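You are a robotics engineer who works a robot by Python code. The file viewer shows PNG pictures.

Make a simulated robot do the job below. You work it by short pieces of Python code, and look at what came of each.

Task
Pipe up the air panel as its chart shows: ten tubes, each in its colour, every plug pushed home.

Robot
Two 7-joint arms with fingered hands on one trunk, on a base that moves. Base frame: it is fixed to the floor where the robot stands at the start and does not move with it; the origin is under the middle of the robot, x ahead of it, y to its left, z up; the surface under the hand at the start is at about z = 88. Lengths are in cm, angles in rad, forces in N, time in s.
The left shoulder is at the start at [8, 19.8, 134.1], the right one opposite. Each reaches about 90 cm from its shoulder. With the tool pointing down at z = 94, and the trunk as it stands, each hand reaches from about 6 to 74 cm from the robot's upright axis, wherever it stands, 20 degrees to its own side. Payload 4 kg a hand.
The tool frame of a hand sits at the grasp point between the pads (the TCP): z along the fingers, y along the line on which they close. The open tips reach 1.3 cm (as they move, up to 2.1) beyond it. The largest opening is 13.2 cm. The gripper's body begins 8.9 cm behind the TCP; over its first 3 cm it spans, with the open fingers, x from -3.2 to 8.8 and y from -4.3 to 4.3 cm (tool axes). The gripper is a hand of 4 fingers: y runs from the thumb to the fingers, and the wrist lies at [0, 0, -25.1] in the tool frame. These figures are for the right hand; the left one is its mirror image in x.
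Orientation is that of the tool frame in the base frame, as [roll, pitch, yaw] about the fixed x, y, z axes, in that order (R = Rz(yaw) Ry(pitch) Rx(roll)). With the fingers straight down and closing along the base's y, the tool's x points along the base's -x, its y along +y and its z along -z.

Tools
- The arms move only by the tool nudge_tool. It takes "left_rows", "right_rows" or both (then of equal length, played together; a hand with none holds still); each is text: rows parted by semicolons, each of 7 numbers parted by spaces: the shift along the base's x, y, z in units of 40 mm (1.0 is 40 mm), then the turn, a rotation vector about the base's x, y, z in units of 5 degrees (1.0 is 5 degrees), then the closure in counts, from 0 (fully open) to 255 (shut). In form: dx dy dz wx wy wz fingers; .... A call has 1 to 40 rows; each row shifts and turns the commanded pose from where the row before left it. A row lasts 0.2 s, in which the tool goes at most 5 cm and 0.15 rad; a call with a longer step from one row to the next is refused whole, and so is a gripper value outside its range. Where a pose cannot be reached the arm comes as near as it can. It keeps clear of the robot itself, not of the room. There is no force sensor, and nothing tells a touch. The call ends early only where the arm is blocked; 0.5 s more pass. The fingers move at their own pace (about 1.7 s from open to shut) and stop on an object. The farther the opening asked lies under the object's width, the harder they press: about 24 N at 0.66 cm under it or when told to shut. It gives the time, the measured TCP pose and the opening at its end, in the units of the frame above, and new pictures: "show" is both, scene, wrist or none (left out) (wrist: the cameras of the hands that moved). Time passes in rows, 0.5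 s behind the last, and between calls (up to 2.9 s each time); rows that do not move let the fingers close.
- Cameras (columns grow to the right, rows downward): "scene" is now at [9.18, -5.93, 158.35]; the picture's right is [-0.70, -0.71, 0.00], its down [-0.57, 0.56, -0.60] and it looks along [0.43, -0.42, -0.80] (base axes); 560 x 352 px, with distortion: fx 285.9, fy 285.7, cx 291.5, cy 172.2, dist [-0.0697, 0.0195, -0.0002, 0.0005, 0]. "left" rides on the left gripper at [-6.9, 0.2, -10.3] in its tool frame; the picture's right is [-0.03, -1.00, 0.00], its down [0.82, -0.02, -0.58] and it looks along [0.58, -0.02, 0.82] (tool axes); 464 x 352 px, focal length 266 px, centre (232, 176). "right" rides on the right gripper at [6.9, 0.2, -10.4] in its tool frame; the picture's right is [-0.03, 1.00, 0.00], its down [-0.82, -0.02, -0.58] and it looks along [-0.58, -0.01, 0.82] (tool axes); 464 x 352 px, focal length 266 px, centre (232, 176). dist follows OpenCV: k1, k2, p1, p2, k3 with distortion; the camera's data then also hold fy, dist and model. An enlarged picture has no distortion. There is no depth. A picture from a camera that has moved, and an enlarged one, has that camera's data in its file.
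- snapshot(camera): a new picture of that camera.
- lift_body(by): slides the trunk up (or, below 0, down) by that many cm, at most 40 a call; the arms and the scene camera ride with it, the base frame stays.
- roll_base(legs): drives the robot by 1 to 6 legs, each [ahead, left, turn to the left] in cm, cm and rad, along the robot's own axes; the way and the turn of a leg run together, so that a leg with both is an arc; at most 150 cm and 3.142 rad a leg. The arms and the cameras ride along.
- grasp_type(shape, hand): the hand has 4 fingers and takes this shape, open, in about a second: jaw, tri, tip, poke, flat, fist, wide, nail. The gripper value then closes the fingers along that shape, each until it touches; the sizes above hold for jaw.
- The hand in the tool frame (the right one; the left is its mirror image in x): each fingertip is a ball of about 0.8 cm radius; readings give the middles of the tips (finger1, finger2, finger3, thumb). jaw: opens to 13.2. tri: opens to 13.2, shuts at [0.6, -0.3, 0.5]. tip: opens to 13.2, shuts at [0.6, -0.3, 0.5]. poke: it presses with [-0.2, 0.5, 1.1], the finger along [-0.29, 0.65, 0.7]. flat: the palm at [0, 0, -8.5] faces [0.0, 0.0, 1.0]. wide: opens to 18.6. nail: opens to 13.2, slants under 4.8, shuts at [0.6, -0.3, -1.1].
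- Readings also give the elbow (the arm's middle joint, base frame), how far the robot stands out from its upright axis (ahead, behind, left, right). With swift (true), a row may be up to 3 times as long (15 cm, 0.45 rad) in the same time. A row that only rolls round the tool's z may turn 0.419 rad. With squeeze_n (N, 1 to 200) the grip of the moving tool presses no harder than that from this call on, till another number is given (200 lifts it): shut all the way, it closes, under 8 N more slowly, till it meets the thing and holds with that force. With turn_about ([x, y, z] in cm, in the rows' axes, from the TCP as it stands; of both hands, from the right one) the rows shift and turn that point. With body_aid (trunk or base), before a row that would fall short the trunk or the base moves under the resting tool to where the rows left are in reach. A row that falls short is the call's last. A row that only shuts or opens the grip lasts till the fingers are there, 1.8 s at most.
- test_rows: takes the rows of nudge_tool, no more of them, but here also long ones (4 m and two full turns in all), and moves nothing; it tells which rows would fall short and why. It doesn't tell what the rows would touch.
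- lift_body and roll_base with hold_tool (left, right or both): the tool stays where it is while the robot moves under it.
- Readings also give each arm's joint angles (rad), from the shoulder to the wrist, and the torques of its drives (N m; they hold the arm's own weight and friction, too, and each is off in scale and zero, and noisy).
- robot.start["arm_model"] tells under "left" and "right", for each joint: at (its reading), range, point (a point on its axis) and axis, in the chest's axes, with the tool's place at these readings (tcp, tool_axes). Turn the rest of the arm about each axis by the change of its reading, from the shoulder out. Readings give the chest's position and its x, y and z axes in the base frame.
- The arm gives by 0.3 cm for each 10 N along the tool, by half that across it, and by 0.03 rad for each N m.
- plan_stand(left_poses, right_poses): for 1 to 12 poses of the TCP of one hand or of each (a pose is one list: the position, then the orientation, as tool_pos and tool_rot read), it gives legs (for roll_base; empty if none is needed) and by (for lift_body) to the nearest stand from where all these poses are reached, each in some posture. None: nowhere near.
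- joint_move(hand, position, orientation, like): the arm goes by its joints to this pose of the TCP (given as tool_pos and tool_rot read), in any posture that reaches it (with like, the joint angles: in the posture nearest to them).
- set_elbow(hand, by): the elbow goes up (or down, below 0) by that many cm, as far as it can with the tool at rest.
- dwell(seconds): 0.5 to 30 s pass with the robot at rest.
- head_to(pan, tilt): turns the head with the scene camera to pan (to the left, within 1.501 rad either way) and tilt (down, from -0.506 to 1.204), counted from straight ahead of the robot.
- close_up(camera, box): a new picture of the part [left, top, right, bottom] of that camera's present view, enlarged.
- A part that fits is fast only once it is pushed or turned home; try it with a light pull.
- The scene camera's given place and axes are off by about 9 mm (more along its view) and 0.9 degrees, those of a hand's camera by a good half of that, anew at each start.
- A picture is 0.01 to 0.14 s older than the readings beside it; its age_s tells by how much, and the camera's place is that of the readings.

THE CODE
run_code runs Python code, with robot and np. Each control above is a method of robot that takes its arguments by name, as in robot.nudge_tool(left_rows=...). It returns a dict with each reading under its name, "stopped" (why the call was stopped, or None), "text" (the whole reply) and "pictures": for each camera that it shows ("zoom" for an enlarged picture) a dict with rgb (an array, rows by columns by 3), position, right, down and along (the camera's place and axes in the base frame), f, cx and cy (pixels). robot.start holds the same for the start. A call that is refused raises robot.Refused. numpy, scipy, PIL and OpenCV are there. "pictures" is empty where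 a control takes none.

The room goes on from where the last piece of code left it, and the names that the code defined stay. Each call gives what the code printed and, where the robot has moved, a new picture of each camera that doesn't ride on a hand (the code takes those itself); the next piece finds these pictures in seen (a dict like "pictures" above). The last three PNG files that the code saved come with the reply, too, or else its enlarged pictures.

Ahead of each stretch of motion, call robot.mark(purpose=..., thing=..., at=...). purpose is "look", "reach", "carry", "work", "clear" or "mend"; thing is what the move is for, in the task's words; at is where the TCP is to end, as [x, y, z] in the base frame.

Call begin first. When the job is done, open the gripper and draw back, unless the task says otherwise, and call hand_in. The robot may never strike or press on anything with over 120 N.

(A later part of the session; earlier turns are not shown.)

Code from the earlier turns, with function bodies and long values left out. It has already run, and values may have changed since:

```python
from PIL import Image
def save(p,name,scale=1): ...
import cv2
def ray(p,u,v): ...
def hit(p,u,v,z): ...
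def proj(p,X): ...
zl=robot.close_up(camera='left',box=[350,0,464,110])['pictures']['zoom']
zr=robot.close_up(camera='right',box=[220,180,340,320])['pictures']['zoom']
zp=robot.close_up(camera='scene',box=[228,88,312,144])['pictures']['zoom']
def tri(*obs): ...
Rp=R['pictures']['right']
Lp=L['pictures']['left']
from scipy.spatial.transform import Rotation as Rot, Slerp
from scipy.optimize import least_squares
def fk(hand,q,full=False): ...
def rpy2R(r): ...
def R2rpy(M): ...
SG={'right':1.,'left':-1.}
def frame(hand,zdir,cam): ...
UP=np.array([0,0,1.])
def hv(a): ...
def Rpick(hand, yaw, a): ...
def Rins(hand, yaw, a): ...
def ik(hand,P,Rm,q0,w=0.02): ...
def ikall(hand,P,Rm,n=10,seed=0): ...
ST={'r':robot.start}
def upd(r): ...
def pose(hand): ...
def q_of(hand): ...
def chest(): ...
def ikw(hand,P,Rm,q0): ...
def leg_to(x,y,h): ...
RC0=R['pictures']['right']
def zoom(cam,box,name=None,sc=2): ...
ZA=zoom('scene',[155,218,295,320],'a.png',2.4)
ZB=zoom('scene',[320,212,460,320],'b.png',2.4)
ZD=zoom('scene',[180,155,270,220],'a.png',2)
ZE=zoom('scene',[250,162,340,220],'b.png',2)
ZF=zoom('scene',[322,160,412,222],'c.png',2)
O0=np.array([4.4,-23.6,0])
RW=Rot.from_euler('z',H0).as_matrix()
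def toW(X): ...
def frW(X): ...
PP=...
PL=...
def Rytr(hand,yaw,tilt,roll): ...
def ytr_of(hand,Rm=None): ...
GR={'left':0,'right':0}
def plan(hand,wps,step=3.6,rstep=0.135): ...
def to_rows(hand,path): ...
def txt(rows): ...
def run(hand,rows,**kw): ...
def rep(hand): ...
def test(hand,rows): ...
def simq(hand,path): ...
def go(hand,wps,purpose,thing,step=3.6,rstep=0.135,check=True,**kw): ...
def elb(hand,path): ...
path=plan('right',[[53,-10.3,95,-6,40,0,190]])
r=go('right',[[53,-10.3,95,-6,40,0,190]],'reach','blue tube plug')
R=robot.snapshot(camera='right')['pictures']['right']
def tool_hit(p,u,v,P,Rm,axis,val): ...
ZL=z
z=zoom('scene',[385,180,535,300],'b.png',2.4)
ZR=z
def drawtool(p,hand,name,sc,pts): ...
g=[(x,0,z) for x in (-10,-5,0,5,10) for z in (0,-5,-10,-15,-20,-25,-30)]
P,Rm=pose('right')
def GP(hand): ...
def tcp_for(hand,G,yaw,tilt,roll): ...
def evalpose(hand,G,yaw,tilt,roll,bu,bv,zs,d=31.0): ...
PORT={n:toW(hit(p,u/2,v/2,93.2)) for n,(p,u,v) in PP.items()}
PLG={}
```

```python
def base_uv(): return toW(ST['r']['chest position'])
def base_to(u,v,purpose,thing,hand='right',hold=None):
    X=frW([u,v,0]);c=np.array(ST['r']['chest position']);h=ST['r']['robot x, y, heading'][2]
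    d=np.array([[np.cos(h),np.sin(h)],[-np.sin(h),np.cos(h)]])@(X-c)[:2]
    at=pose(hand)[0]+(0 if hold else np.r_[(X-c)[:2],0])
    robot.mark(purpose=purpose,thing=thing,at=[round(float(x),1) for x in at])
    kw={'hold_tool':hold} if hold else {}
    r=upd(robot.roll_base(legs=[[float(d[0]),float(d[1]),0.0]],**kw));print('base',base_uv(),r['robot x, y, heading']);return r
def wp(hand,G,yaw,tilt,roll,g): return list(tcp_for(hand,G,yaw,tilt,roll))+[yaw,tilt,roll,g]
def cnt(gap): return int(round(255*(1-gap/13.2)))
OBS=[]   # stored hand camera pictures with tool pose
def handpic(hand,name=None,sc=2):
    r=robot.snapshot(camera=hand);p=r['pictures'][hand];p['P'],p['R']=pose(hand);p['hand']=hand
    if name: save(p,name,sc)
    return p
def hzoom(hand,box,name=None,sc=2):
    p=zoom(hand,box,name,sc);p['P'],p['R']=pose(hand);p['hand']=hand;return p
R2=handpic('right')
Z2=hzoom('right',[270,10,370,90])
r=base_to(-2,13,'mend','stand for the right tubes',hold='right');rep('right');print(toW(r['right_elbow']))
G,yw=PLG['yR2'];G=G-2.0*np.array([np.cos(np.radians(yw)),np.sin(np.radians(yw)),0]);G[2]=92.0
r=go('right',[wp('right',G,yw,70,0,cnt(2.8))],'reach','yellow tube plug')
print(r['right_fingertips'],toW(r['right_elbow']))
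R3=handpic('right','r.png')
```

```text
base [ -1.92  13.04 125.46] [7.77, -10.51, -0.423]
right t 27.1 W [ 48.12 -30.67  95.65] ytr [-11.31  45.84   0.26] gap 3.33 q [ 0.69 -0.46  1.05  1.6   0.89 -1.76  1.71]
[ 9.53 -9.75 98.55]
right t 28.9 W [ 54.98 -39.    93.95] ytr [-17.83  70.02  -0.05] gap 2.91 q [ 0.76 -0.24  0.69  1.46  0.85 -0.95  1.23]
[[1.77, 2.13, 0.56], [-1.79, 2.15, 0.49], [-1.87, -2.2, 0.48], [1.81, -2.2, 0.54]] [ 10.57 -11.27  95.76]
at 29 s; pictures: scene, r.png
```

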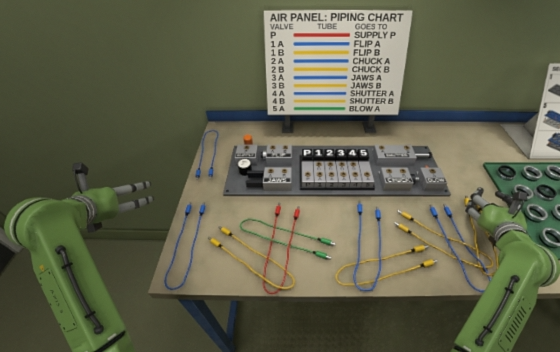

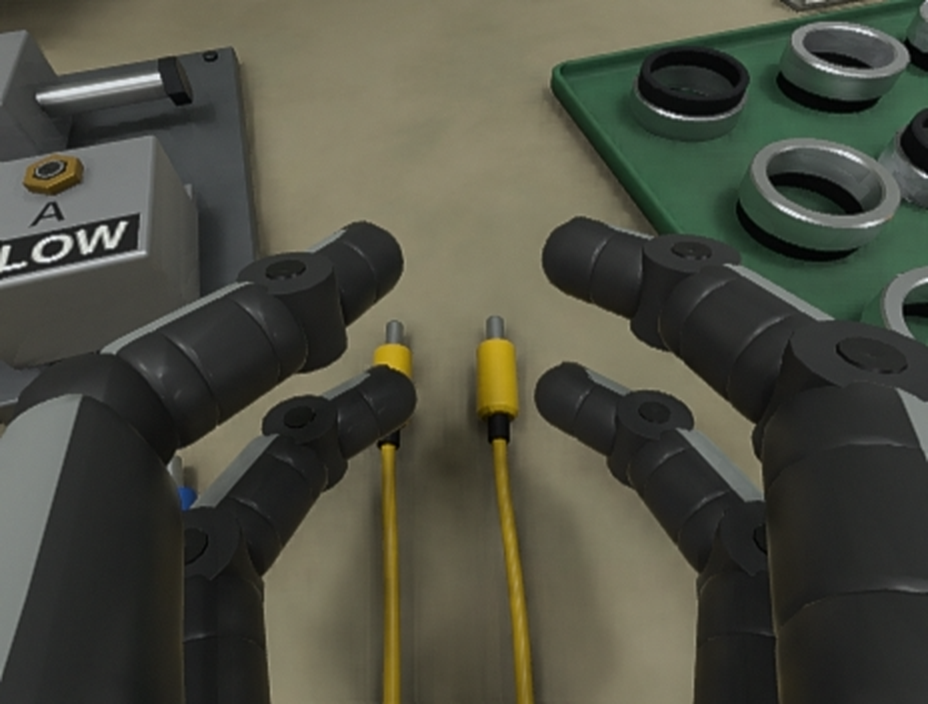

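```python
CAL={'left':np.zeros(6),'right':np.zeros(6),'scene':np.zeros(6)}
def cor(p,c=None):
    if c is None: c=CAL[p.get('hand','scene')]
    M=np.stack([p['right'],p['down'],p['along']],1).astype(float)
    U,_,Vt=np.linalg.svd(M);M=U@Vt
    q=dict(p);q['position']=np.array(p['position'],float)+M@c[:3];M2=M@Rot.from_rotvec(c[3:]).as_matrix()
    q['right'],q['down'],q['along']=M2.T;return q
def projN(p,X):
    X=np.atleast_2d(X)-p['position'];zc=X@p['along'];x=X@p['right']/zc;y=X@p['down']/zc
    if p.get('dist') is not None:
        k1,k2,p1,p2,k3=p['dist'];r2=x*x+y*y;g=1+k1*r2+k2*r2*r2+k3*r2**3
        x,y=x*g+2*p1*x*y+p2*(r2+2*x*x), y*g+p1*(r2+2*y*y)+2*p2*x*y
    return np.stack([p['cx']+p['f']*x,p['cy']+p.get('fy',p['f'])*y],1)
def frWN(X): return np.atleast_2d(X)@RW.T+O0
def pxcm(p,X): return p['f']/((np.array(X)-p['position'])@p['along'])
# pixel convention: continuous coordinates, pixel i covers i..i+1
def crop(p,uv,half,out=160):
    s_=out/(2*half);M=np.array([[1/s_,0,uv[0]-half+0.5/s_-0.5],[0,1/s_,uv[1]-half+0.5/s_-0.5]])
    im=cv2.warpAffine(np.asarray(p['rgb']).astype(np.uint8),M,(out,out),flags=cv2.INTER_CUBIC|cv2.WARP_INVERSE_MAP,borderMode=cv2.BORDER_CONSTANT,borderValue=(255,0,255))
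    return im,(lambda xy:(np.asarray(xy,float)+0.5)/s_+np.array(uv)-half)
def find_port(p,Xw,dbg=None):
    q=cor(p);X=frW(Xw);k=pxcm(q,X)
    if k<=0: return None
    uv=projN(q,X)[0];H,Wd=p['rgb'].shape[:2]
    if not(0.7*k<uv[0]<Wd-0.7*k and 0.5*k<uv[1]<H-0.5*k): return None
    im,back=crop(p,uv,1.9*k);hsv=cv2.cvtColor(im,cv2.COLOR_RGB2HSV)
    m=((hsv[...,0]>10)&(hsv[...,0]<28)&(hsv[...,1]>110)&(hsv[...,2]>50)).astype(np.uint8)
    n,lab,stt,cen=cv2.connectedComponentsWithStats(m)
    c=[i for i in range(1,n) if stt[i,4]>300 and 50<stt[i,2]<95]
    if not c: return None
    i=min(c,key=lambda i:np.linalg.norm(cen[i]-80))
    hull=np.zeros_like(m);cv2.fillConvexPoly(hull,cv2.convexHull(np.argwhere(lab==i)[:,::-1].astype(np.int32)),1)
    inner=cv2.erode(hull,np.ones((5,5),np.uint8))&(1-cv2.dilate((lab==i).astype(np.uint8),np.ones((3,3),np.uint8)))
    g=im.astype(float).mean(2)
    if inner.sum()<80: return None
    lo,hi=np.percentile(g[inner>0],[8,92]);
    if hi-lo<18: return None
    d=((g<(lo+hi)/2)&(inner>0)).astype(np.uint8);d=cv2.morphologyEx(d,cv2.MORPH_OPEN,np.ones((3,3),np.uint8))
    n,l2,s2,c2=cv2.connectedComponentsWithStats(d)
    if n<2: return None
    j=1+np.argmax(s2[1:,4])
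    if not 16<s2[j,2]<42: return None
    if dbg is not None: im=im.copy();cv2.drawMarker(im,tuple(int(round(x)) for x in c2[j]),(255,0,0),cv2.MARKER_CROSS,14);dbg.append(im)
    return back(c2[j])
HUE={'y':(17,33,150),'b':(98,118,120),'g':(55,85,110),'r':(172,6,130)}
def cmask(im,col):
    hsv=cv2.cvtColor(im,cv2.COLOR_RGB2HSV);a,b,s_=HUE[col];h=hsv[...,0]
    return ((((h>=a)&(h<=b)) if a<b else ((h>=a)|(h<=b)))&(hsv[...,1]>s_)&(hsv[...,2]>45)).astype(np.uint8)
RB,LB,RS,LS=0.75,2.6,0.3,1.2
ang=np.linspace(0,2*np.pi,48,endpoint=False)
def cyl(C,t,r,a,b):
    e1=np.cross(t,[0.3,0.5,0.81]);e1/=np.linalg.norm(e1);e2=np.cross(t,e1);ring=r*(np.outer(np.cos(ang),e1)+np.outer(np.sin(ang),e2))
    return np.r_[C+a*t+ring,C+b*t+ring]
from scipy.spatial import ConvexHull
def hulld(uv,pts):
    eq=ConvexHull(uv).equations;return (pts@eq[:,:2].T+eq[:,2]).max(1)
def plug_contour(p,Cw,col):
    q=cor(p);X=frW(Cw);k=pxcm(q,X);uv=projN(q,X)[0]
    im,back=crop(p,uv,3.0*k,240);m=cmask(im,col)
    m=cv2.morphologyEx(m,cv2.MORPH_CLOSE,np.ones((3,3),np.uint8))
    core=cv2.morphologyEx(m,cv2.MORPH_OPEN,cv2.getStructuringElement(cv2.MORPH_ELLIPSE,(25,25)))
    n,lab,stt,cen=cv2.connectedComponentsWithStats(core)
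    if n<2: return None
    i=1+np.argmin(np.linalg.norm(cen[1:]-120,axis=1))
    m=m&cv2.dilate((lab==i).astype(np.uint8),cv2.getStructuringElement(cv2.MORPH_ELLIPSE,(13,13)))
    cs=max(cv2.findContours(m,cv2.RETR_EXTERNAL,cv2.CHAIN_APPROX_NONE)[0],key=len)[::2,0]
    return back(cs),im,back,k,back(cen[i])
def wdir(yaw,el=0): 
    y,e=np.radians(yaw),np.radians(el);return np.array([np.cos(y)*np.cos(e),np.sin(y)*np.cos(e),np.sin(e)])
def draw_plug(im,back,q,C,t):
    im=im.copy();o=back([0,0]);s_=1/(back([1,0])[0]-o[0])
    for r_,a,b in ((RB,-LB/2,LB/2),(RS,LB/2,LB/2+LS),(0.38,-LB/2-0.8,-LB/2)):
        uv=(projN(q,frWN(cyl(C,t,r_,a,b)))-o)*s_;cv2.polylines(im,[(uv[ConvexHull(uv).vertices]*16).astype(np.int32)],True,(255,0,255),1,cv2.LINE_AA,4)
    return im
def fit_plug(p,Cw,yaw,col,dbg=None,freez=False):
    """body centre (panel frame) and heading of a plug that lies on the bench"""
    c=plug_contour(p,Cw,col)
    if c is None: return None
    pts,im,back,k,cen=c;q=cor(p);C0=toW(hit(q,cen[0],cen[1],Cw[2]))
    def un(x): return np.array([x[0],x[1],Cw[2]+(x[4] if freez else 0)]),wdir(x[2]*30)
    def f(x):
        C,t=un(x);d=hulld(projN(q,frWN(cyl(C,t,RB+x[3],-LB/2-x[3],LB/2+x[3]))),pts)/k
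        return np.r_[d,x[3]*0.5,x[4]*0.02]
    s_=least_squares(f,[C0[0],C0[1],yaw/30,0,0],loss='cauchy',f_scale=0.03,diff_step=None,x_scale=0.1)
    C,t=un(s_.x)
    if dbg is not None: dbg.append(draw_plug(im,back,q,C,t))
    return C,s_.x[2]*30,s_.x[3],np.median(np.abs(s_.fun))
def sheet(ims,name,w=160,n=8):
    ims=[cv2.resize(i,(w,w)) for i in ims]
    while len(ims)%n: ims.append(np.zeros((w,w,3),np.uint8))
    Image.fromarray(np.vstack([np.hstack(ims[i:i+n]) for i in range(0,len(ims),n)])).save(name)
Rp['hand']='right';RC0['hand']='right';Lp['hand']='left';zr['hand']='right';zl['hand']='left'
S2=seen['scene']
ZP=[zoom('scene',[x,135,x+85,190]) for x in (225,295,365)]
ZQ=[zoom('scene',b) for b in ([165,195,290,275],[255,195,380,275],[360,190,490,270])]
Z3=[hzoom('right',[0,50,78,110]),hzoom('right',[175,145,285,230])]
PICS=[Rp,RC0,R2,R3,Lp,zr,zl,zp,ZD,ZE,ZF,ZA,ZB]+ZP+ZQ+Z3+[Z2]
PO=[];dbg=[]
for i,p in enumerate(PICS):
    for n in PORT:
        if p is Rp or p is Lp: continue
        uv=find_port(p,PORT[n],dbg)
        if uv is not None: PO.append((p,n,uv))
print(len(PO));sheet(dbg,'a.png',80,16)
PC={n:(PLG[n][0]+0.7*wdir(PLG[n][1]),PLG[n][1]) for n in PLG}
QO=[];dbg=[]
for p,names in [(Rp,['g1','g2','bM1','r1','r2']),(zr,['g1','g2','r1','r2']),(zl,['yL1','yL2']),(RC0,['r1','r2','g1','g2','bM1','bM2','yD2']),(R2,['yR1','yR2','bR2','yD1']),(Z2,['yR1','yR2']),(Z3[1],['yR2']),
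   (ZA,['bL1','bL2','yL1','yL2','r1','r2','g1','g2']),(ZB,['bM1','bM2','yM1','yM2','yD1','yD2','bR1','bR2','yR1','yR2']),(ZQ[0],['bL1','bL2','yL1','yL2','r1']),(ZQ[1],['r1','r2','g1','g2','bM1']),(ZQ[2],['bM2','yD1','yD2','yM1','bR1','bR2'])]:
    for n in names:
        o=fit_plug(p,PC[n][0],PC[n][1],n[0],dbg)
        if o: QO.append((p,n,projN(cor(p),frW(o[0]))[0]));print(n,o[0][:2],round(o[1]),round(o[2],2),end=' | ')
    print()
sheet(dbg,'b.png',130,10)
```

```text
70
g1 [46.67  4.81] -111 -0.17 | g2 [42.91  6.29] -112 -0.17 | bM1 [57.03 -5.93] -7 -0.17 | r1 [56.97 17.49] -11 -0.17 | r2 [55.65 12.08] -14 -0.17 | 
g1 [46.65  4.71] -111 -0.15 | g2 [42.89  6.19] -112 -0.15 | r1 [56.95 17.46] -11 -0.14 | r2 [55.66 12.08] -15 -0.14 | 
yL1 [49.26 29.44] 57 -0.12 | yL2 [45.95 31.64] 56 -0.12 | 
r1 [55.92 16.32] -9 -0.13 | r2 [54.65 11.14] -13 -0.12 | g1 [46.06  3.95] -111 -0.17 | g2 [42.36  5.41] -112 -0.16 | bM1 [56.25 -6.52] -7 -0.15 | bM2 [ 54.14 -11.2 ] -7 -0.15 | yD2 [ 49.54 -17.1 ] 49 -0.09 | 
yR1 [ 57.73 -37.49] -16 -0.11 | yR2 [ 56.8  -40.89] -18 -0.11 | bR2 [ 54.84 -30.48] 2 -0.13 | yD1 [ 53.64 -18.08] 49 -0.12 | 
yR1 [ 57.75 -37.5 ] -16 -0.11 | yR2 [ 56.81 -40.89] -18 -0.11 | 
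yR2 [ 56.57 -40.58] -19 -0.12 | 
bL1 [56.53 40.52] -1 -0.18 | bL2 [56.5  36.65] -1 -0.18 | yL1 [49.57 29.18] 56 -0.12 | yL2 [46.34 31.29] 56 -0.13 | r1 [56.19 16.21] -9 -0.15 | r2 [55.06 11.19] -13 -0.16 | g1 [46.67  4.27] -110 -0.18 | g2 [43.1   5.75] -111 -0.17 | 
bM1 [56.69 -5.84] -7 -0.18 | bM2 [ 54.7  -10.38] -6 -0.18 | yM1 [ 44.3  -18.33] -76 -0.1 | yM2 [ 40.43 -19.3 ] -74 -0.11 | yD1 [ 54.09 -17.88] 49 -0.12 | yD2 [ 50.25 -16.09] 49 -0.11 | bR1 [ 55.3  -25.76] 3 -0.18 | bR2 [ 55.46 -29.75] 3 -0.18 | yR1 [ 58.33 -36.49] -16 -0.13 | yR2 [ 57.46 -39.75] -19 -0.13 | 
bL1 [56.42 40.91] -1 -0.18 | bL2 [56.39 37.04] -1 -0.17 | yL1 [49.46 29.57] 56 -0.13 | yL2 [46.23 31.68] 56 -0.13 | r1 [56.11 16.58] -8 -0.16 | 
r1 [56.11 16.58] -9 -0.16 | r2 [54.98 11.55] -13 -0.16 | g1 [46.29  4.62] -111 -0.42 | g2 [43.1   5.97] -111 -0.08 | bM1 [56.63 -5.52] -7 -0.18 | 
bM2 [ 54.64 -10.07] -7 -0.17 | yD1 [ 53.71 -17.65] 50 -0.29 | yD2 [ 50.14 -15.84] 48 -0.11 | yM1 [ 44.24 -18.06] -76 -0.11 | bR1 [ 55.26 -25.52] 3 -0.17 | bR2 [ 55.4  -29.51] 2 -0.17 |
at 29 s; pictures: a.png, b.png
```

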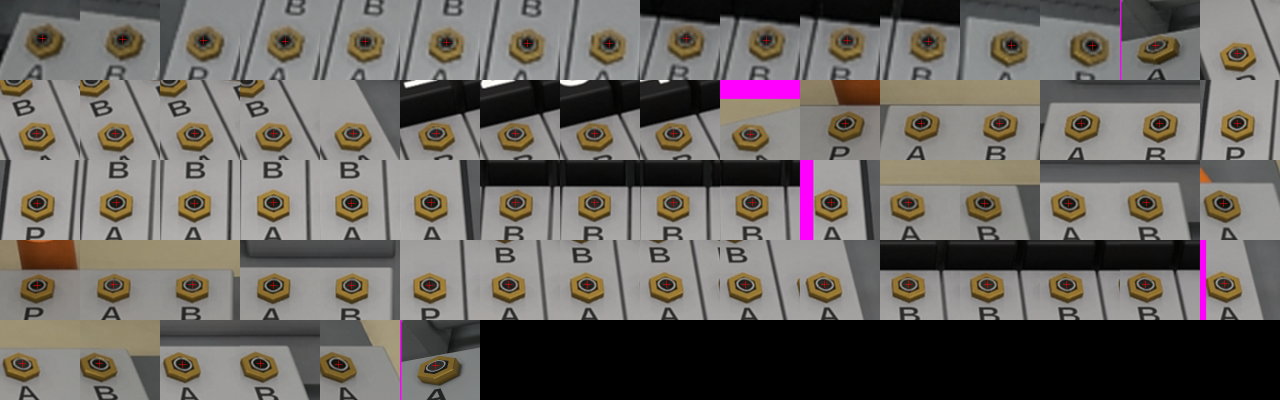

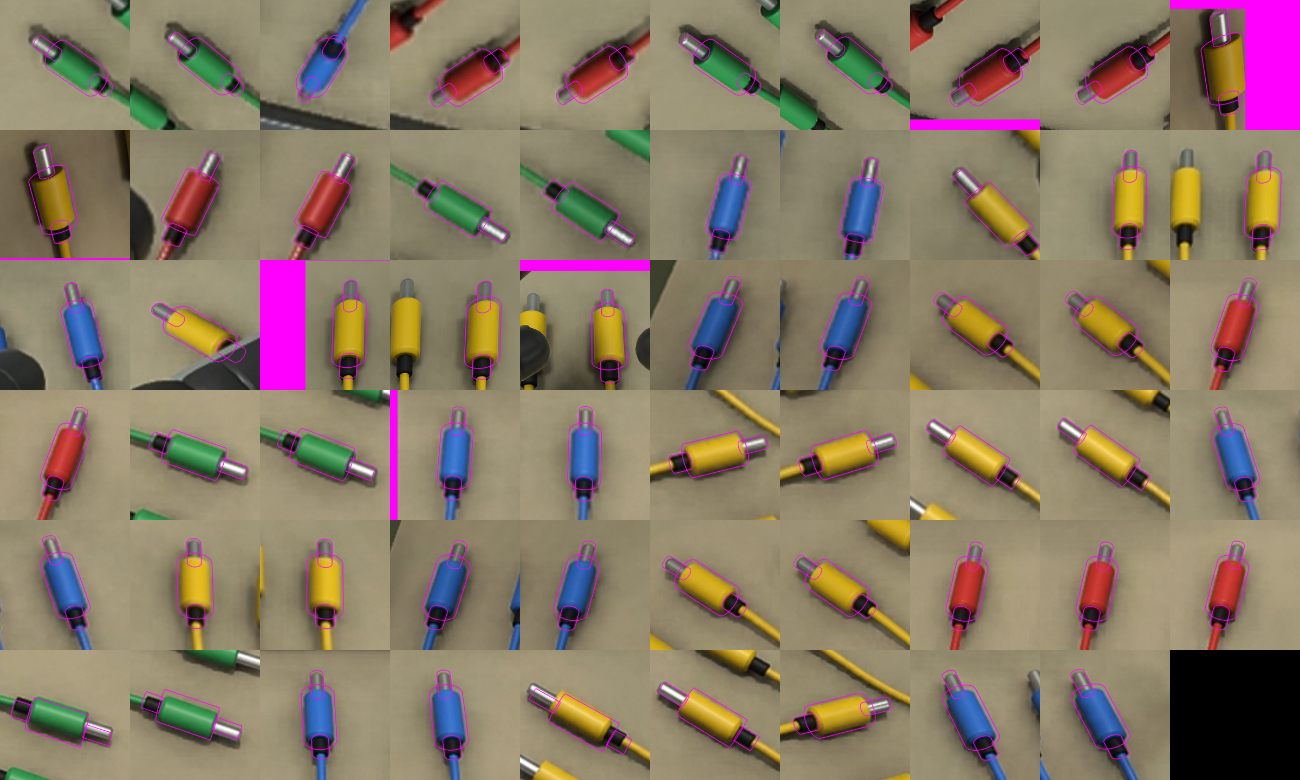

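```python
for p in [Rp,RC0,Lp,zr,zl,zp]: p['st']=0
for p in [ZD,ZE,ZF,ZA,ZB,R2,Z2]: p['st']=1
for p in [R3]+ZP+ZQ+Z3: p['st']=2
QO=[o for o in QO if not((o[0] is ZQ[1] and o[1] in('g1','g2')) or (o[0] is ZQ[2] and o[1] in('yD1','yD2','yM1')) or (o[0] is R2 and o[1]=='yD1') or (o[0] is zl and o[1]=='yL1'))]
ZT=88.85
def bundle(PO,QO,ref,stw=0.3,verbose=True):
    global ZT
    pn=list(PORT);qn=sorted({o[1] for o in QO});sts=sorted({o[0]['st'] for o in PO+QO}-{ref})
    x0=np.r_[CAL['left'],CAL['right'],CAL['scene'],np.mean([PORT[n][2] for n in pn]),ZT,np.ravel([PORT[n][:2] for n in pn]),np.ravel([PC[n][0][:2] for n in qn]),np.zeros(3*len(sts))]
    def un(x):
        cal=dict(left=x[:6],right=x[6:12],scene=x[12:18]);i=20
        pt={n:np.r_[x[i+2*k:i+2*k+2],x[18]] for k,n in enumerate(pn)};i+=2*len(pn)
        pl={n:np.r_[x[i+2*k:i+2*k+2],x[19]] for k,n in enumerate(qn)};i+=2*len(qn)
        so={s_:x[i+3*k:i+3*k+3] for k,s_ in enumerate(sts)};so[ref]=np.zeros(3)
        return cal,pt,pl,so
    def f(x,raw=False):
        cal,pt,pl,so=un(x);res=[];cc={}
        for O,D,sg in ((PO,pt,0.02),(QO,pl,0.04)):
            for p,n,uv in O:
                if id(p) not in cc: cc[id(p)]=cor(p,cal[p.get('hand','scene')])
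                q=cc[id(p)];X=D[n];o=so[p['st']];X=X+np.array([o[0]-o[2]*X[1],o[1]+o[2]*X[0],0]);X=frW(X);k=pxcm(q,X)
                e=(projN(q,X)[0]-uv)/k
                res+=list(e if raw else e/np.hypot(sg,(0.25/k)))
        if raw: return np.array(res).reshape(-1,2)
        for c,(a,b) in dict(left=(0.35,0.006),right=(0.35,0.006),scene=(0.8,0.011)).items(): res+=list(cal[c][:3]/a)+list(cal[c][3:]/b)
        for s_ in sts: res+=list(so[s_]/np.array([stw,stw,stw/100]))
        return np.array(res)
    s_=least_squares(f,x0,loss='soft_l1',x_scale='jac');cal,pt,pl,so=un(s_.x)
    e=f(s_.x,True);cov=np.linalg.inv(s_.jac.T@s_.jac+1e-6*np.eye(len(x0)));sd=np.sqrt(np.diag(cov))
    if verbose:
        for i,c in enumerate(cal): print(c,cal[c][:3],np.degrees(cal[c][3:]),'+-',sd[6*i:6*i+3],np.degrees(sd[6*i+3:6*i+6]))
        print('port z',s_.x[18].round(2),'plug z',s_.x[19].round(2),'+-',sd[18:20],'rms',np.sqrt((e**2).mean()).round(3),'max',np.abs(e).max().round(2),{k:(v*[1,1,57.3]).round(2) for k,v in so.items()})
    return cal,pt,pl,s_.x[19]
for stw in (0.3,0.02): cal,pt,pl,zt=bundle(PO,QO,2,stw)
print({n:pt[n][:2] for n in pt})
```

```text
left [ 0.09 -0.04 -0.06] [0.02 0.04 0.  ] +- [0.22 0.19 0.3 ] [0.33 0.33 0.34]
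right [-0.1  -0.07  0.26] [ 0.14 -0.28 -0.01] +- [0.06 0.06 0.12] [0.1  0.1  0.12]
scene [ 0.86 -0.58 -1.89] [-0.2  -0.33  0.6 ] +- [0.15 0.18 0.08] [0.1  0.09 0.06]
port z 93.56 plug z 89.29 +- [0.11 0.13] rms 0.016 max 0.11 {0: array([ 0.03, -0.07,  0.02]), 1: array([0.07, 0.  , 0.01]), 2: array([0., 0., 0.])}
left [ 0.03 -0.08 -0.05] [ 0.03  0.02 -0.01] +- [0.21 0.19 0.3 ] [0.33 0.32 0.34]
right [-0.09 -0.13  0.34] [ 0.09 -0.32 -0.09] +- [0.06 0.05 0.11] [0.09 0.09 0.08]
scene [ 0.96 -0.58 -1.83] [-0.21 -0.41  0.54] +- [0.1  0.12 0.08] [0.07 0.06 0.05]
port z 93.48 plug z 89.19 +- [0.1  0.12] rms 0.016 max 0.11 {0: array([ 0.01, -0.01, -0.  ]), 1: array([0.04, 0.01, 0.  ]), 2: array([0., 0., 0.])}
{'SUP': array([77.6 , 26.68]), 'FA': array([77.46, 18.38]), 'FB': array([77.4 , 14.39]), 'JA': array([67.07, 18.56]), 'JB': array([67.01, 14.56]), 'P': array([65.6 ,  7.89]), '1A': array([65.54,  4.5 ]), '2A': array([65.49,  1.1 ]), '3A': array([65.43, -2.3 ]), '4A': array([65.38, -5.7 ]), '5A': array([65.33, -9.09]), '1B': array([69.64,  4.43]), '2B': array([69.58,  1.03]), '3B': array([69.53, -2.37]), '4B': array([69.47, -5.76]), 'SA': array([ 76.9 , -15.98]), 'SB': array([ 76.77, -23.97]), 'CA': array([ 66.52, -15.81]), 'CB': array([ 66.45, -19.8 ]), 'BL': array([ 66.31, -28.59])}
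at 29 s; pictures: none, as the robot has not moved
```

```python
CAL.update(cal);PORT.update(pt);ZT=zt
for n in pl: PC[n]=(pl[n],PC[n][1])
def fit_dims(obs):
    cs=[(cor(p),plug_contour(p,PC[n][0],n[0]),n) for p,n in obs]
    for q,c,n in cs:
        def f(x): return hulld(projN(q,frWN(cyl(np.array([x[0],x[1],ZT]),wdir(x[2]*30),x[3],-x[4]/2,x[4]/2))),c[0])/c[3]
        s_=least_squares(f,[*PC[n][0][:2],PC[n][1]/30,0.65,2.4],loss='cauchy',f_scale=0.02);print(n,s_.x*[1,1,30,1,1])
fit_dims([(Z3[1],'yR2'),(Z2,'yR2'),(Z2,'yR1'),(zr,'g1'),(zr,'g2'),(zr,'r1'),(zl,'yL2'),(ZB,'yM1'),(ZB,'yM2'),(ZA,'g1')])
def overlay(p,name,sc=2,plug=None,ports=(),tips=True):
    q=cor(p);im=cv2.resize(np.asarray(p['rgb']).astype(np.uint8),None,fx=sc,fy=sc,interpolation=cv2.INTER_CUBIC)
    def poly(X,c):
        uv=projN(q,X)*sc-0.5;cv2.polylines(im,[(uv[ConvexHull(uv).vertices]*16).astype(np.int32)],True,c,1,cv2.LINE_AA,4)
    if tips and 'hand' in p:
        for t in ST['r'][p['hand']+'_fingertips']:
            X=p['P']+p['R']@np.array(t);d=X-q['position'];d/=np.linalg.norm(d);poly(cyl(X,d,0.8,0,1e-3),(0,255,255))
    if plug is not None:
        C,t=plug
        for r_,a,b in ((RB,-LB/2,LB/2),(RS,LB/2,LB/2+LS),(0.35,-LB/2-0.8,-LB/2)): poly(frWN(cyl(C,t,r_,a,b)),(255,0,255))
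    for n in ports: poly(frWN(cyl(PORT[n],UP,0.3,0,1e-3)),(0,255,0))
    Image.fromarray(im).save(name)
z=hzoom('right',[150,90,330,230])
RB,LB=0.65,2.4
overlay(z,'a.png',2.5,plug=(PC['yR2'][0],wdir(-18.5)))
```

```text
yR2 [ 56.68 -40.4  -18.6    0.61   2.24]
yR2 [ 56.75 -40.39 -18.28   0.62   2.23]
yR1 [ 57.66 -37.1  -15.96   0.62   2.22]
g1 [  46.17    4.2  -111.1     0.58    2.04]
g2 [  42.52    5.62 -111.87    0.59    2.07]
r1 [ 56.    16.34 -11.03   0.59   2.26]
yL2 [46.05 31.83 56.25  0.62  2.29]
yM1 [ 43.65 -18.82 -76.71   0.66   2.33]
yM2 [ 39.71 -19.8  -74.32   0.66   2.29]
g1 [  46.11    4.24 -110.91    0.46    2.45]
at 29 s; pictures: a.png
```

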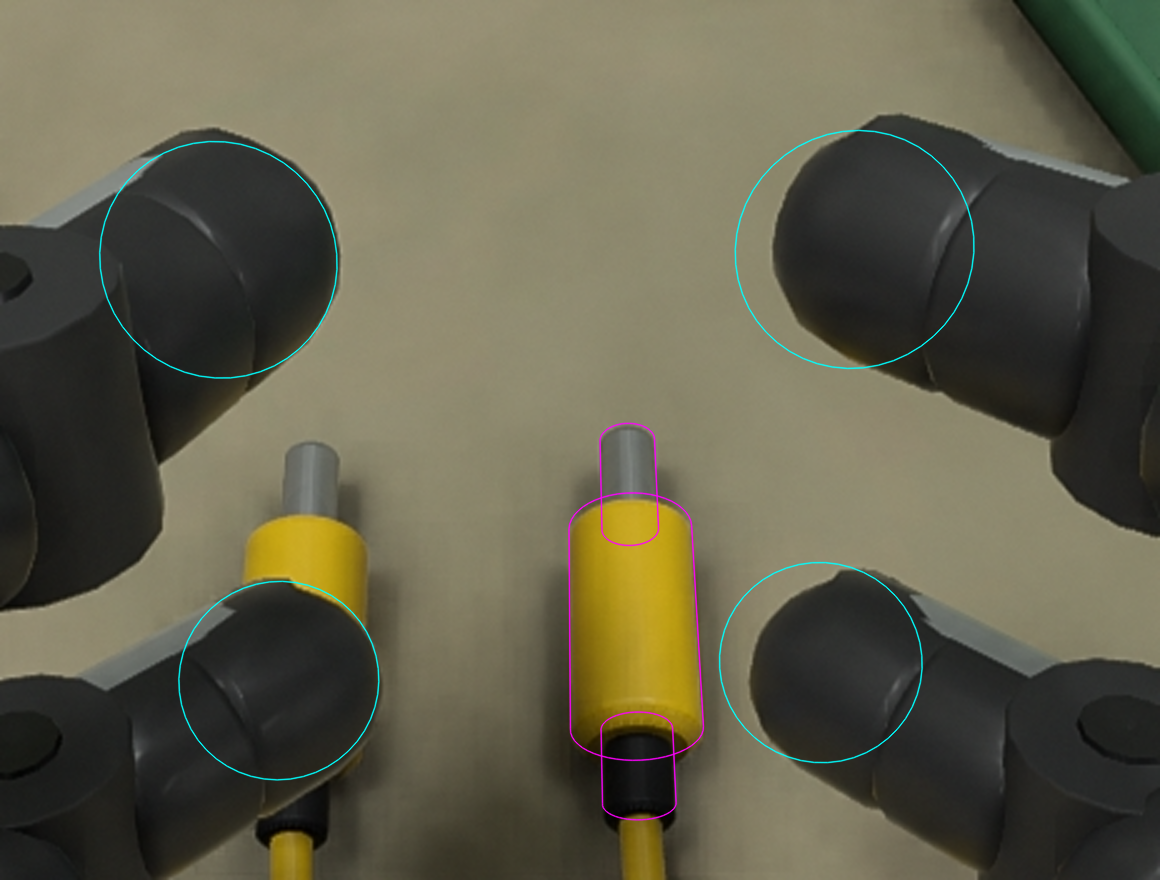

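```python
TIPO=[(z,np.array([1.8,0,0.5]),np.array([556,252])/2.5),(z,np.array([-1.8,0,0.5]),np.array([564,676])/2.5)]
import inspect
def bundle(PO,QO,ref=2,stw=0.02,verbose=True):
    pn=list(PORT);qn=sorted({o[1] for o in QO})
    LAY={'P':(0,0),'1A':(0,-3.4),'2A':(0,-6.8),'3A':(0,-10.2),'4A':(0,-13.6),'5A':(0,-17)}
    x0=np.r_[CAL['left'],CAL['right'],CAL['scene'],np.mean([PORT[n][2] for n in pn]),ZT,np.ravel([PORT[n][:2] for n in pn]),np.ravel([PC[n][0][:2] for n in qn])]
    def un(x):
        cal=dict(left=x[:6],right=x[6:12],scene=x[12:18]);i=20
        pt={n:np.r_[x[i+2*k:i+2*k+2],x[18]] for k,n in enumerate(pn)};i+=2*len(pn)
        pl={n:np.r_[x[i+2*k:i+2*k+2],x[19]] for k,n in enumerate(qn)}
        return cal,pt,pl
    def f(x,raw=False):
        cal,pt,pl=un(x);res=[];cc={}
        def cq(p):
            if id(p) not in cc: cc[id(p)]=cor(p,cal[p.get('hand','scene')])
            return cc[id(p)]
        for O,D,sg in ((PO,pt,0.025),(QO,pl,0.05)):
            for p,n,uv in O:
                q=cq(p);X=frW(D[n]);k=pxcm(q,X);e=(projN(q,X)[0]-uv)/k
                res+=list(e if raw else e/np.hypot(sg if 'hand' in p else 2*sg,(0.25/k)))
        if raw: return np.array(res).reshape(-1,2)
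        for p,t,uv in TIPO:
            q=cq(p);X=p['P']+p['R']@t;res+=list((projN(q,X)[0]-uv)/pxcm(q,X)/np.array([0.02,0.06]))
        for c,(a,b) in dict(left=(0.35,0.006),right=(0.35,0.006),scene=(0.9,0.011)).items(): res+=list(cal[c][:3]/a)+list(cal[c][3:]/b)
        return np.array(res)
    s_=least_squares(f,x0,loss='soft_l1',x_scale='jac',max_nfev=25);cal,pt,pl=un(s_.x)
    e=f(s_.x,True);cov=np.linalg.inv(s_.jac.T@s_.jac+1e-6*np.eye(len(x0)));sd=np.sqrt(np.diag(cov))
    if verbose:
        for i,c in enumerate(cal): print(c,cal[c][:3],np.degrees(cal[c][3:]),'+-',sd[6*i:6*i+3],np.degrees(sd[6*i+3:6*i+6]))
        print('port z',s_.x[18].round(2),'plug z',s_.x[19].round(2),'+-',sd[18:20],'rms',np.sqrt((e**2).mean()).round(3),'max',np.abs(e).max().round(2))
    return cal,pt,pl,s_.x[19]
def rebundle():
    global ZT
    cal,pt,pl,ZT=bundle(PO,QO);CAL.update(cal);PORT.update(pt)
    for n in pl: PC[n]=(pl[n],PC[n][1])
rebundle();print(PC['yR2'],PORT['SB'],PORT['4B'])
# coil front top edge / valve top corners
print('coil 5 front-right top',toW(tri((cor(zp),844/2,183/2),(cor(ZE),907/2,226/2))[0]),'coil P front-left top',toW(tri((cor(zp),153/2,339/2),(cor(ZE),147/2,225/2))[0]))
print('valve top FL',toW(tri((cor(zp),241/2,603/2),(cor(ZE),115/2,523/2))[0]),'valve top BR',toW(tri((cor(zp),855/2,237/2),(cor(ZE),913/2,279/2))[0]))
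zb=hzoom('right',[0,65,50,105]);save(zb,'a.png',2)
zv=zoom('scene',[295,143,380,192],'b.png',2)
```

```text
left [-0.03 -0.13 -0.03] [ 0.04 -0.   -0.03] +- [0.22 0.21 0.3 ] [0.33 0.32 0.34]
right [-0.22 -0.14  0.55] [ 0.16 -0.14 -0.16] +- [0.02 0.05 0.11] [0.09 0.05 0.08]
scene [ 0.96 -0.3  -1.65] [-0.09 -0.44  0.42] +- [0.14 0.14 0.09] [0.08 0.08 0.05]
port z 93.29 plug z 89.0 +- [0.1  0.12] rms 0.02 max 0.1
(array([ 56.84, -40.34,  89.  ]), np.float64(-17.64094700637414)) [ 76.98 -23.92  93.29] [69.6  -5.7  93.29]
coil 5 front-right top [ 71.02 -10.45  94.77] coil P front-left top [71.72  9.37 94.55]
valve top FL [63.18  9.57 92.72] valve top BR [ 70.93 -10.74  92.8 ]
at 29 s; pictures: a.png, b.png
```

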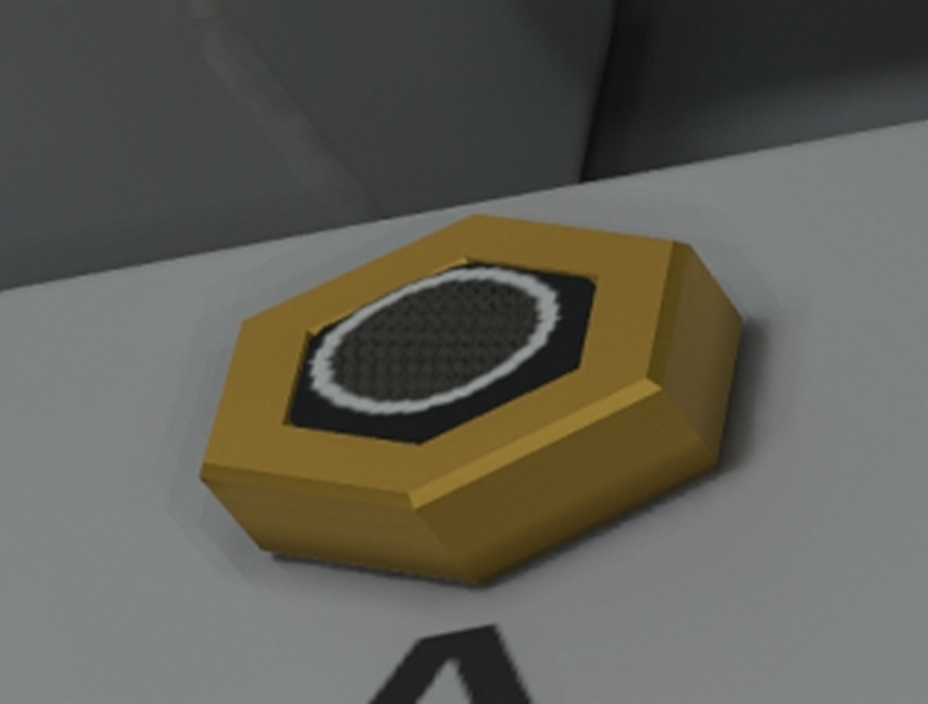

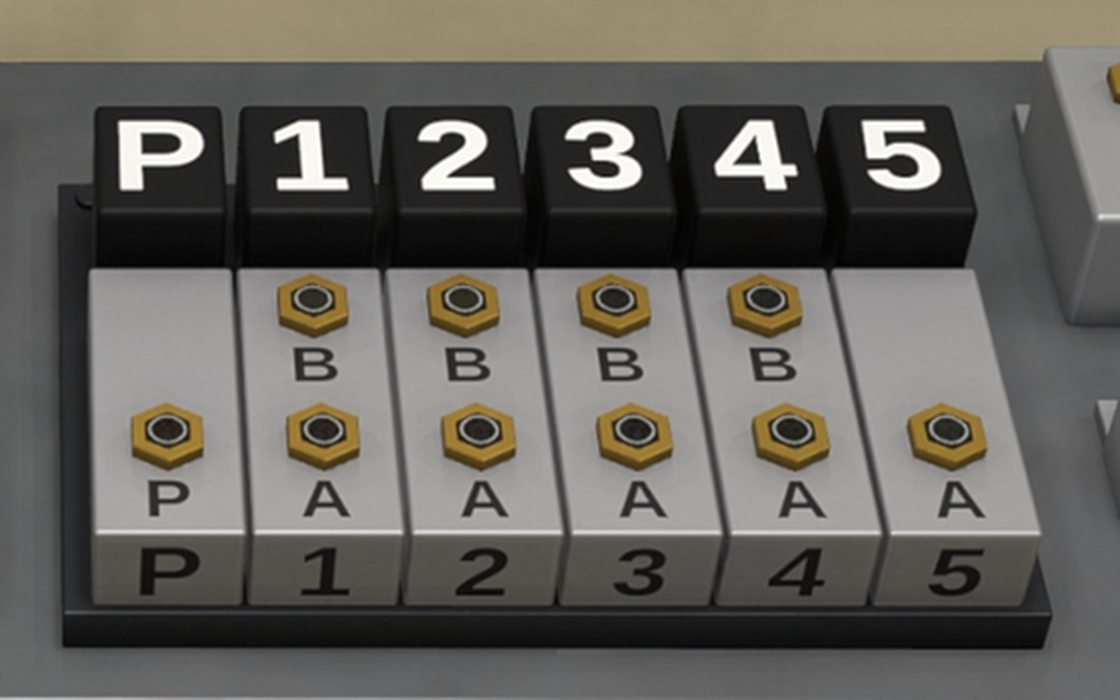

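```python
A_=17
o=fit_plug(z,np.r_[PC['yR2'][0][:2],ZT],-18,'y');print(o)
C,yw=o[0],o[1]
G=C-0.65*wdir(yw);G[2]=89.27
r=go('right',[wp('right',G-0.3*wdir(yw)+[0,0,1.3],yw,90-A_,0,cnt(2.2)),wp('right',G,yw,90-A_,0,cnt(2.2))],'reach','yellow tube plug',step=1.2)
def grip_pt(hand):
    P,Rm=pose(hand);return toW(P+Rm@GP(hand))
print(grip_pt('right'),G,r['right_fingertips'],r['right_joint torques'])
z=hzoom('right',[170,110,310,240]);overlay(z,'a.png',2.5,plug=(C,wdir(yw)))
_=zoom('scene',[450,175,560,290],'b.png',2)
```

```text
(array([ 56.84, -40.36,  89.  ]), np.float64(-18.250983703643985), np.float64(-0.03593481813801111), np.float64(0.008067380824598066))
right t 29.9 W [ 56.29 -40.21  91.13] ytr [-18.13  73.11  -0.01] gap 2.2 q [ 0.75 -0.17  0.59  1.38  0.91 -0.79  1.06]
[ 56.25 -40.2   89.26] [ 56.22 -40.16  89.27] [[1.74, 1.84, 0.51], [-1.84, 1.76, 0.46], [-1.85, -1.75, 0.47], [1.79, -1.88, 0.5]] [-0.59, 9.44, 9.72, 5.61, 0.25, 0.22, -0.05]
at 31 s; pictures: scene, a.png, b.png
```

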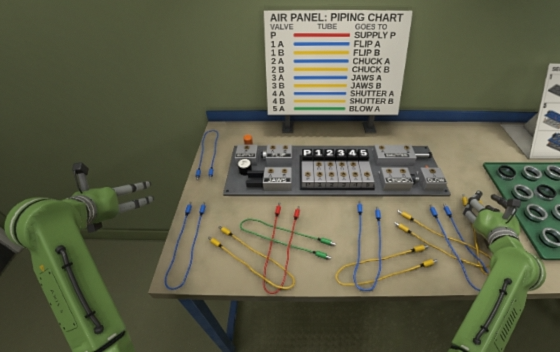

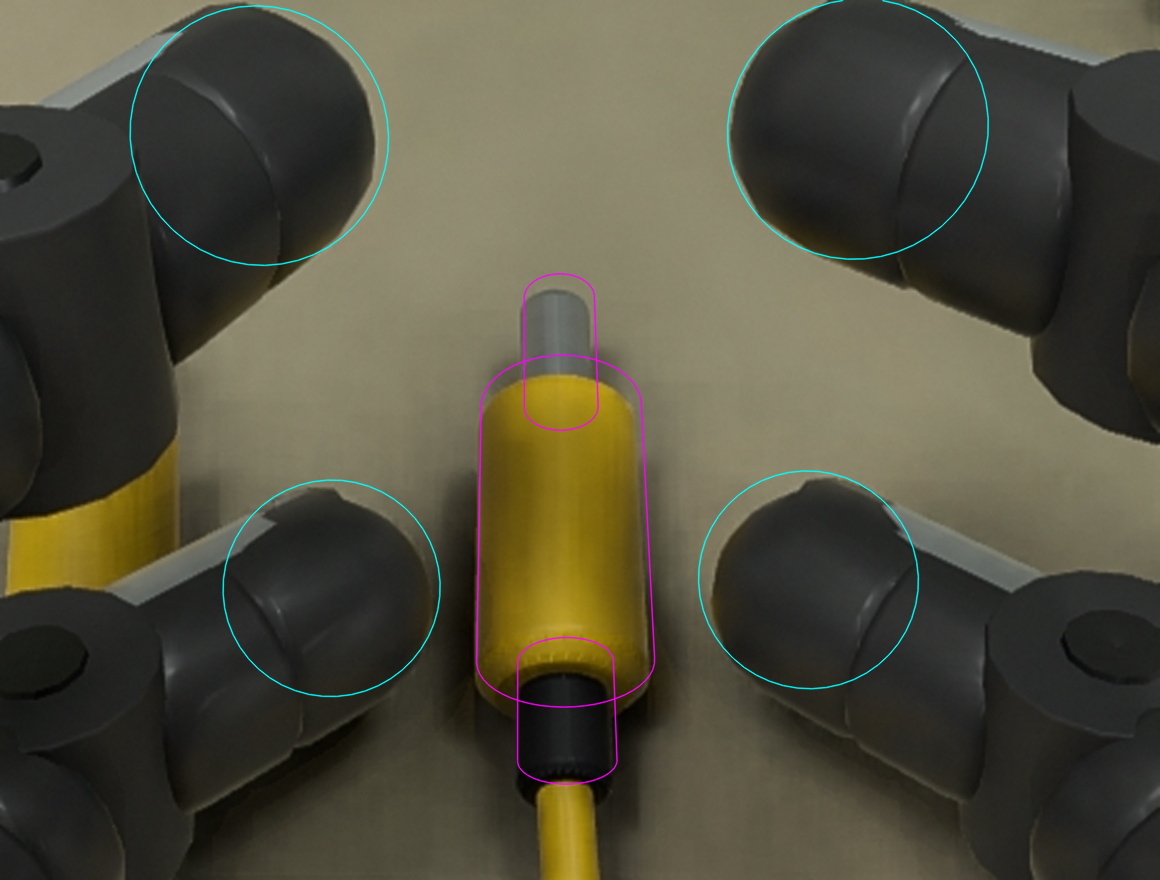

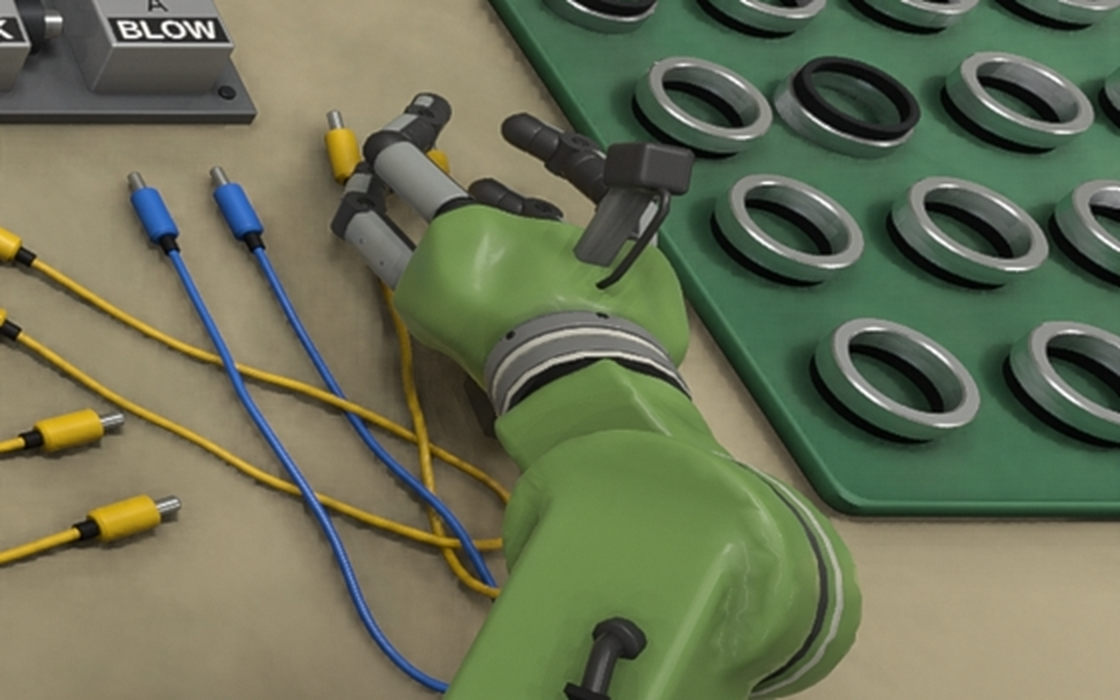

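```python
def shift(hand,dW,g=None,n=1,purpose=None,thing=None,**kw):
    d=RW@np.array(dW,float);g=GR[hand] if g is None else g
    if purpose: robot.mark(purpose=purpose,thing=thing,at=[round(float(x),1) for x in pose(hand)[0]+d])
    return run(hand,[np.r_[d/4/n,0,0,0,g]]*n,**kw)
r=shift('right',[-0.03,0,-0.3],purpose='reach',thing='yellow tube plug')
print(grip_pt('right'),ytr_of('right'),r['right_fingertips'],r['right_joint torques'])
z=hzoom('right',[170,110,310,240]);overlay(z,'a.png',2.5,plug=(C,wdir(yw)))
print(fit_plug(z,C,yw,'y'))
```

```text
[ 56.09 -40.07  89.01] [-18.23  72.88  -0.12] [[1.8, 1.9, 0.53], [-1.78, 1.9, 0.44], [-1.82, -1.96, 0.49], [1.79, -1.88, 0.5]] [-0.97, 9.9, 9.23, 5.22, 0.13, 0.34, -0.03]
(array([ 56.6 , -40.26,  89.  ]), np.float64(-17.94718407973201), np.float64(-0.06065831526746253), np.float64(0.00809738596444578))
at 32 s; pictures: scene, a.png
```

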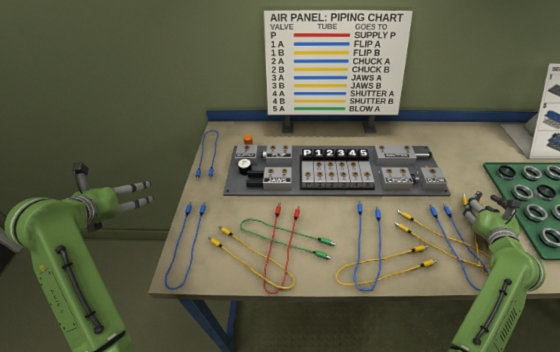

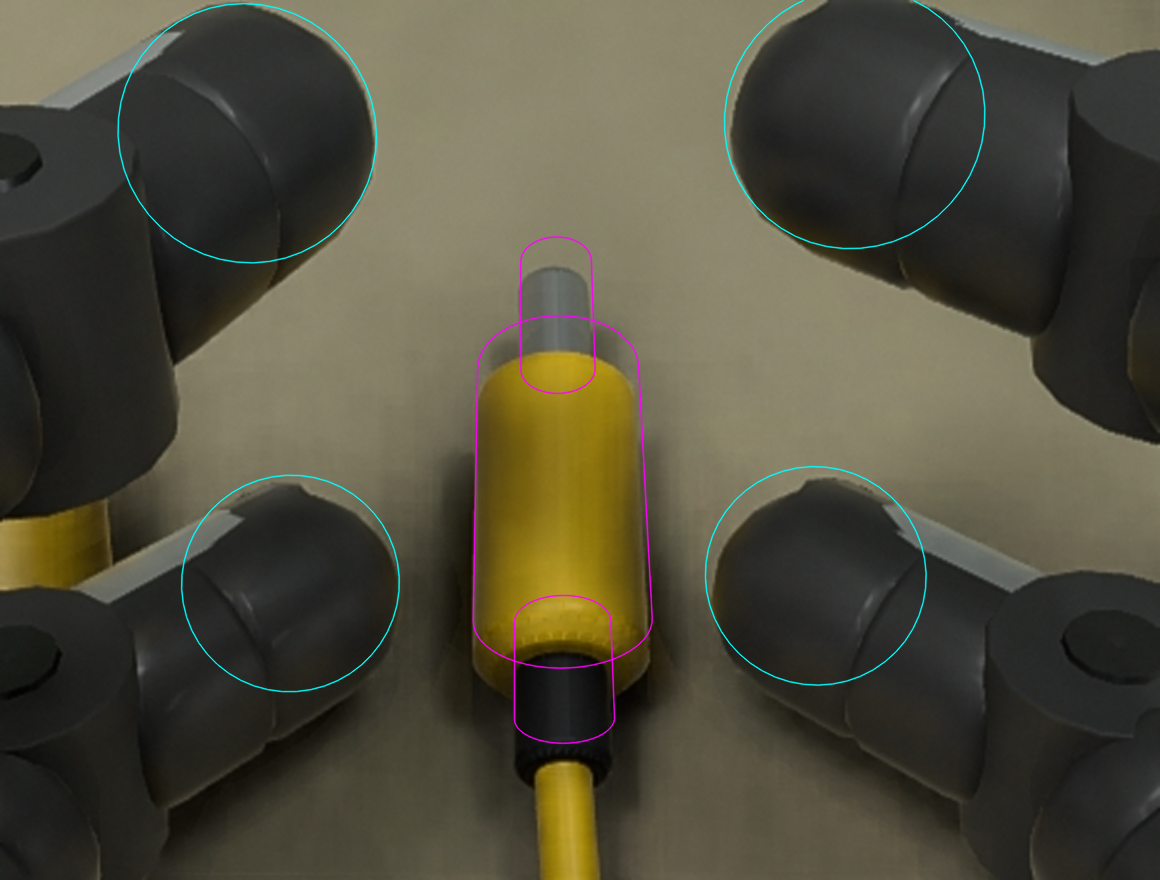

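```python
r=shift('right',[0.0,0,-0.25],purpose='reach',thing='yellow tube plug')
print(grip_pt('right'),ytr_of('right'),r['right_fingertips'],r['right_joint torques'],r['chest position'],r['robot x, y, heading'])
z=hzoom('right',[170,110,310,240]);overlay(z,'a.png',2.5,plug=(C,wdir(yw)))
print(fit_plug(z,C,yw,'y'))
```

```text
[ 56.13 -40.02  88.96] [-18.27  73.    -0.24] [[1.8, 1.9, 0.53], [-1.78, 1.9, 0.44], [-1.88, -1.89, 0.66], [1.79, -1.88, 0.5]] [-0.98, 8.73, 8.2, 3.99, -0.24, 0.03, -0.14] [7.91, -10.71, 125.58] [7.77, -10.51, -0.423]
(array([ 56.67, -40.36,  89.  ]), np.float64(-18.706328109303115), np.float64(-0.05956453623241019), np.float64(0.0129058973250293))
at 32 s; pictures: scene, a.png
```

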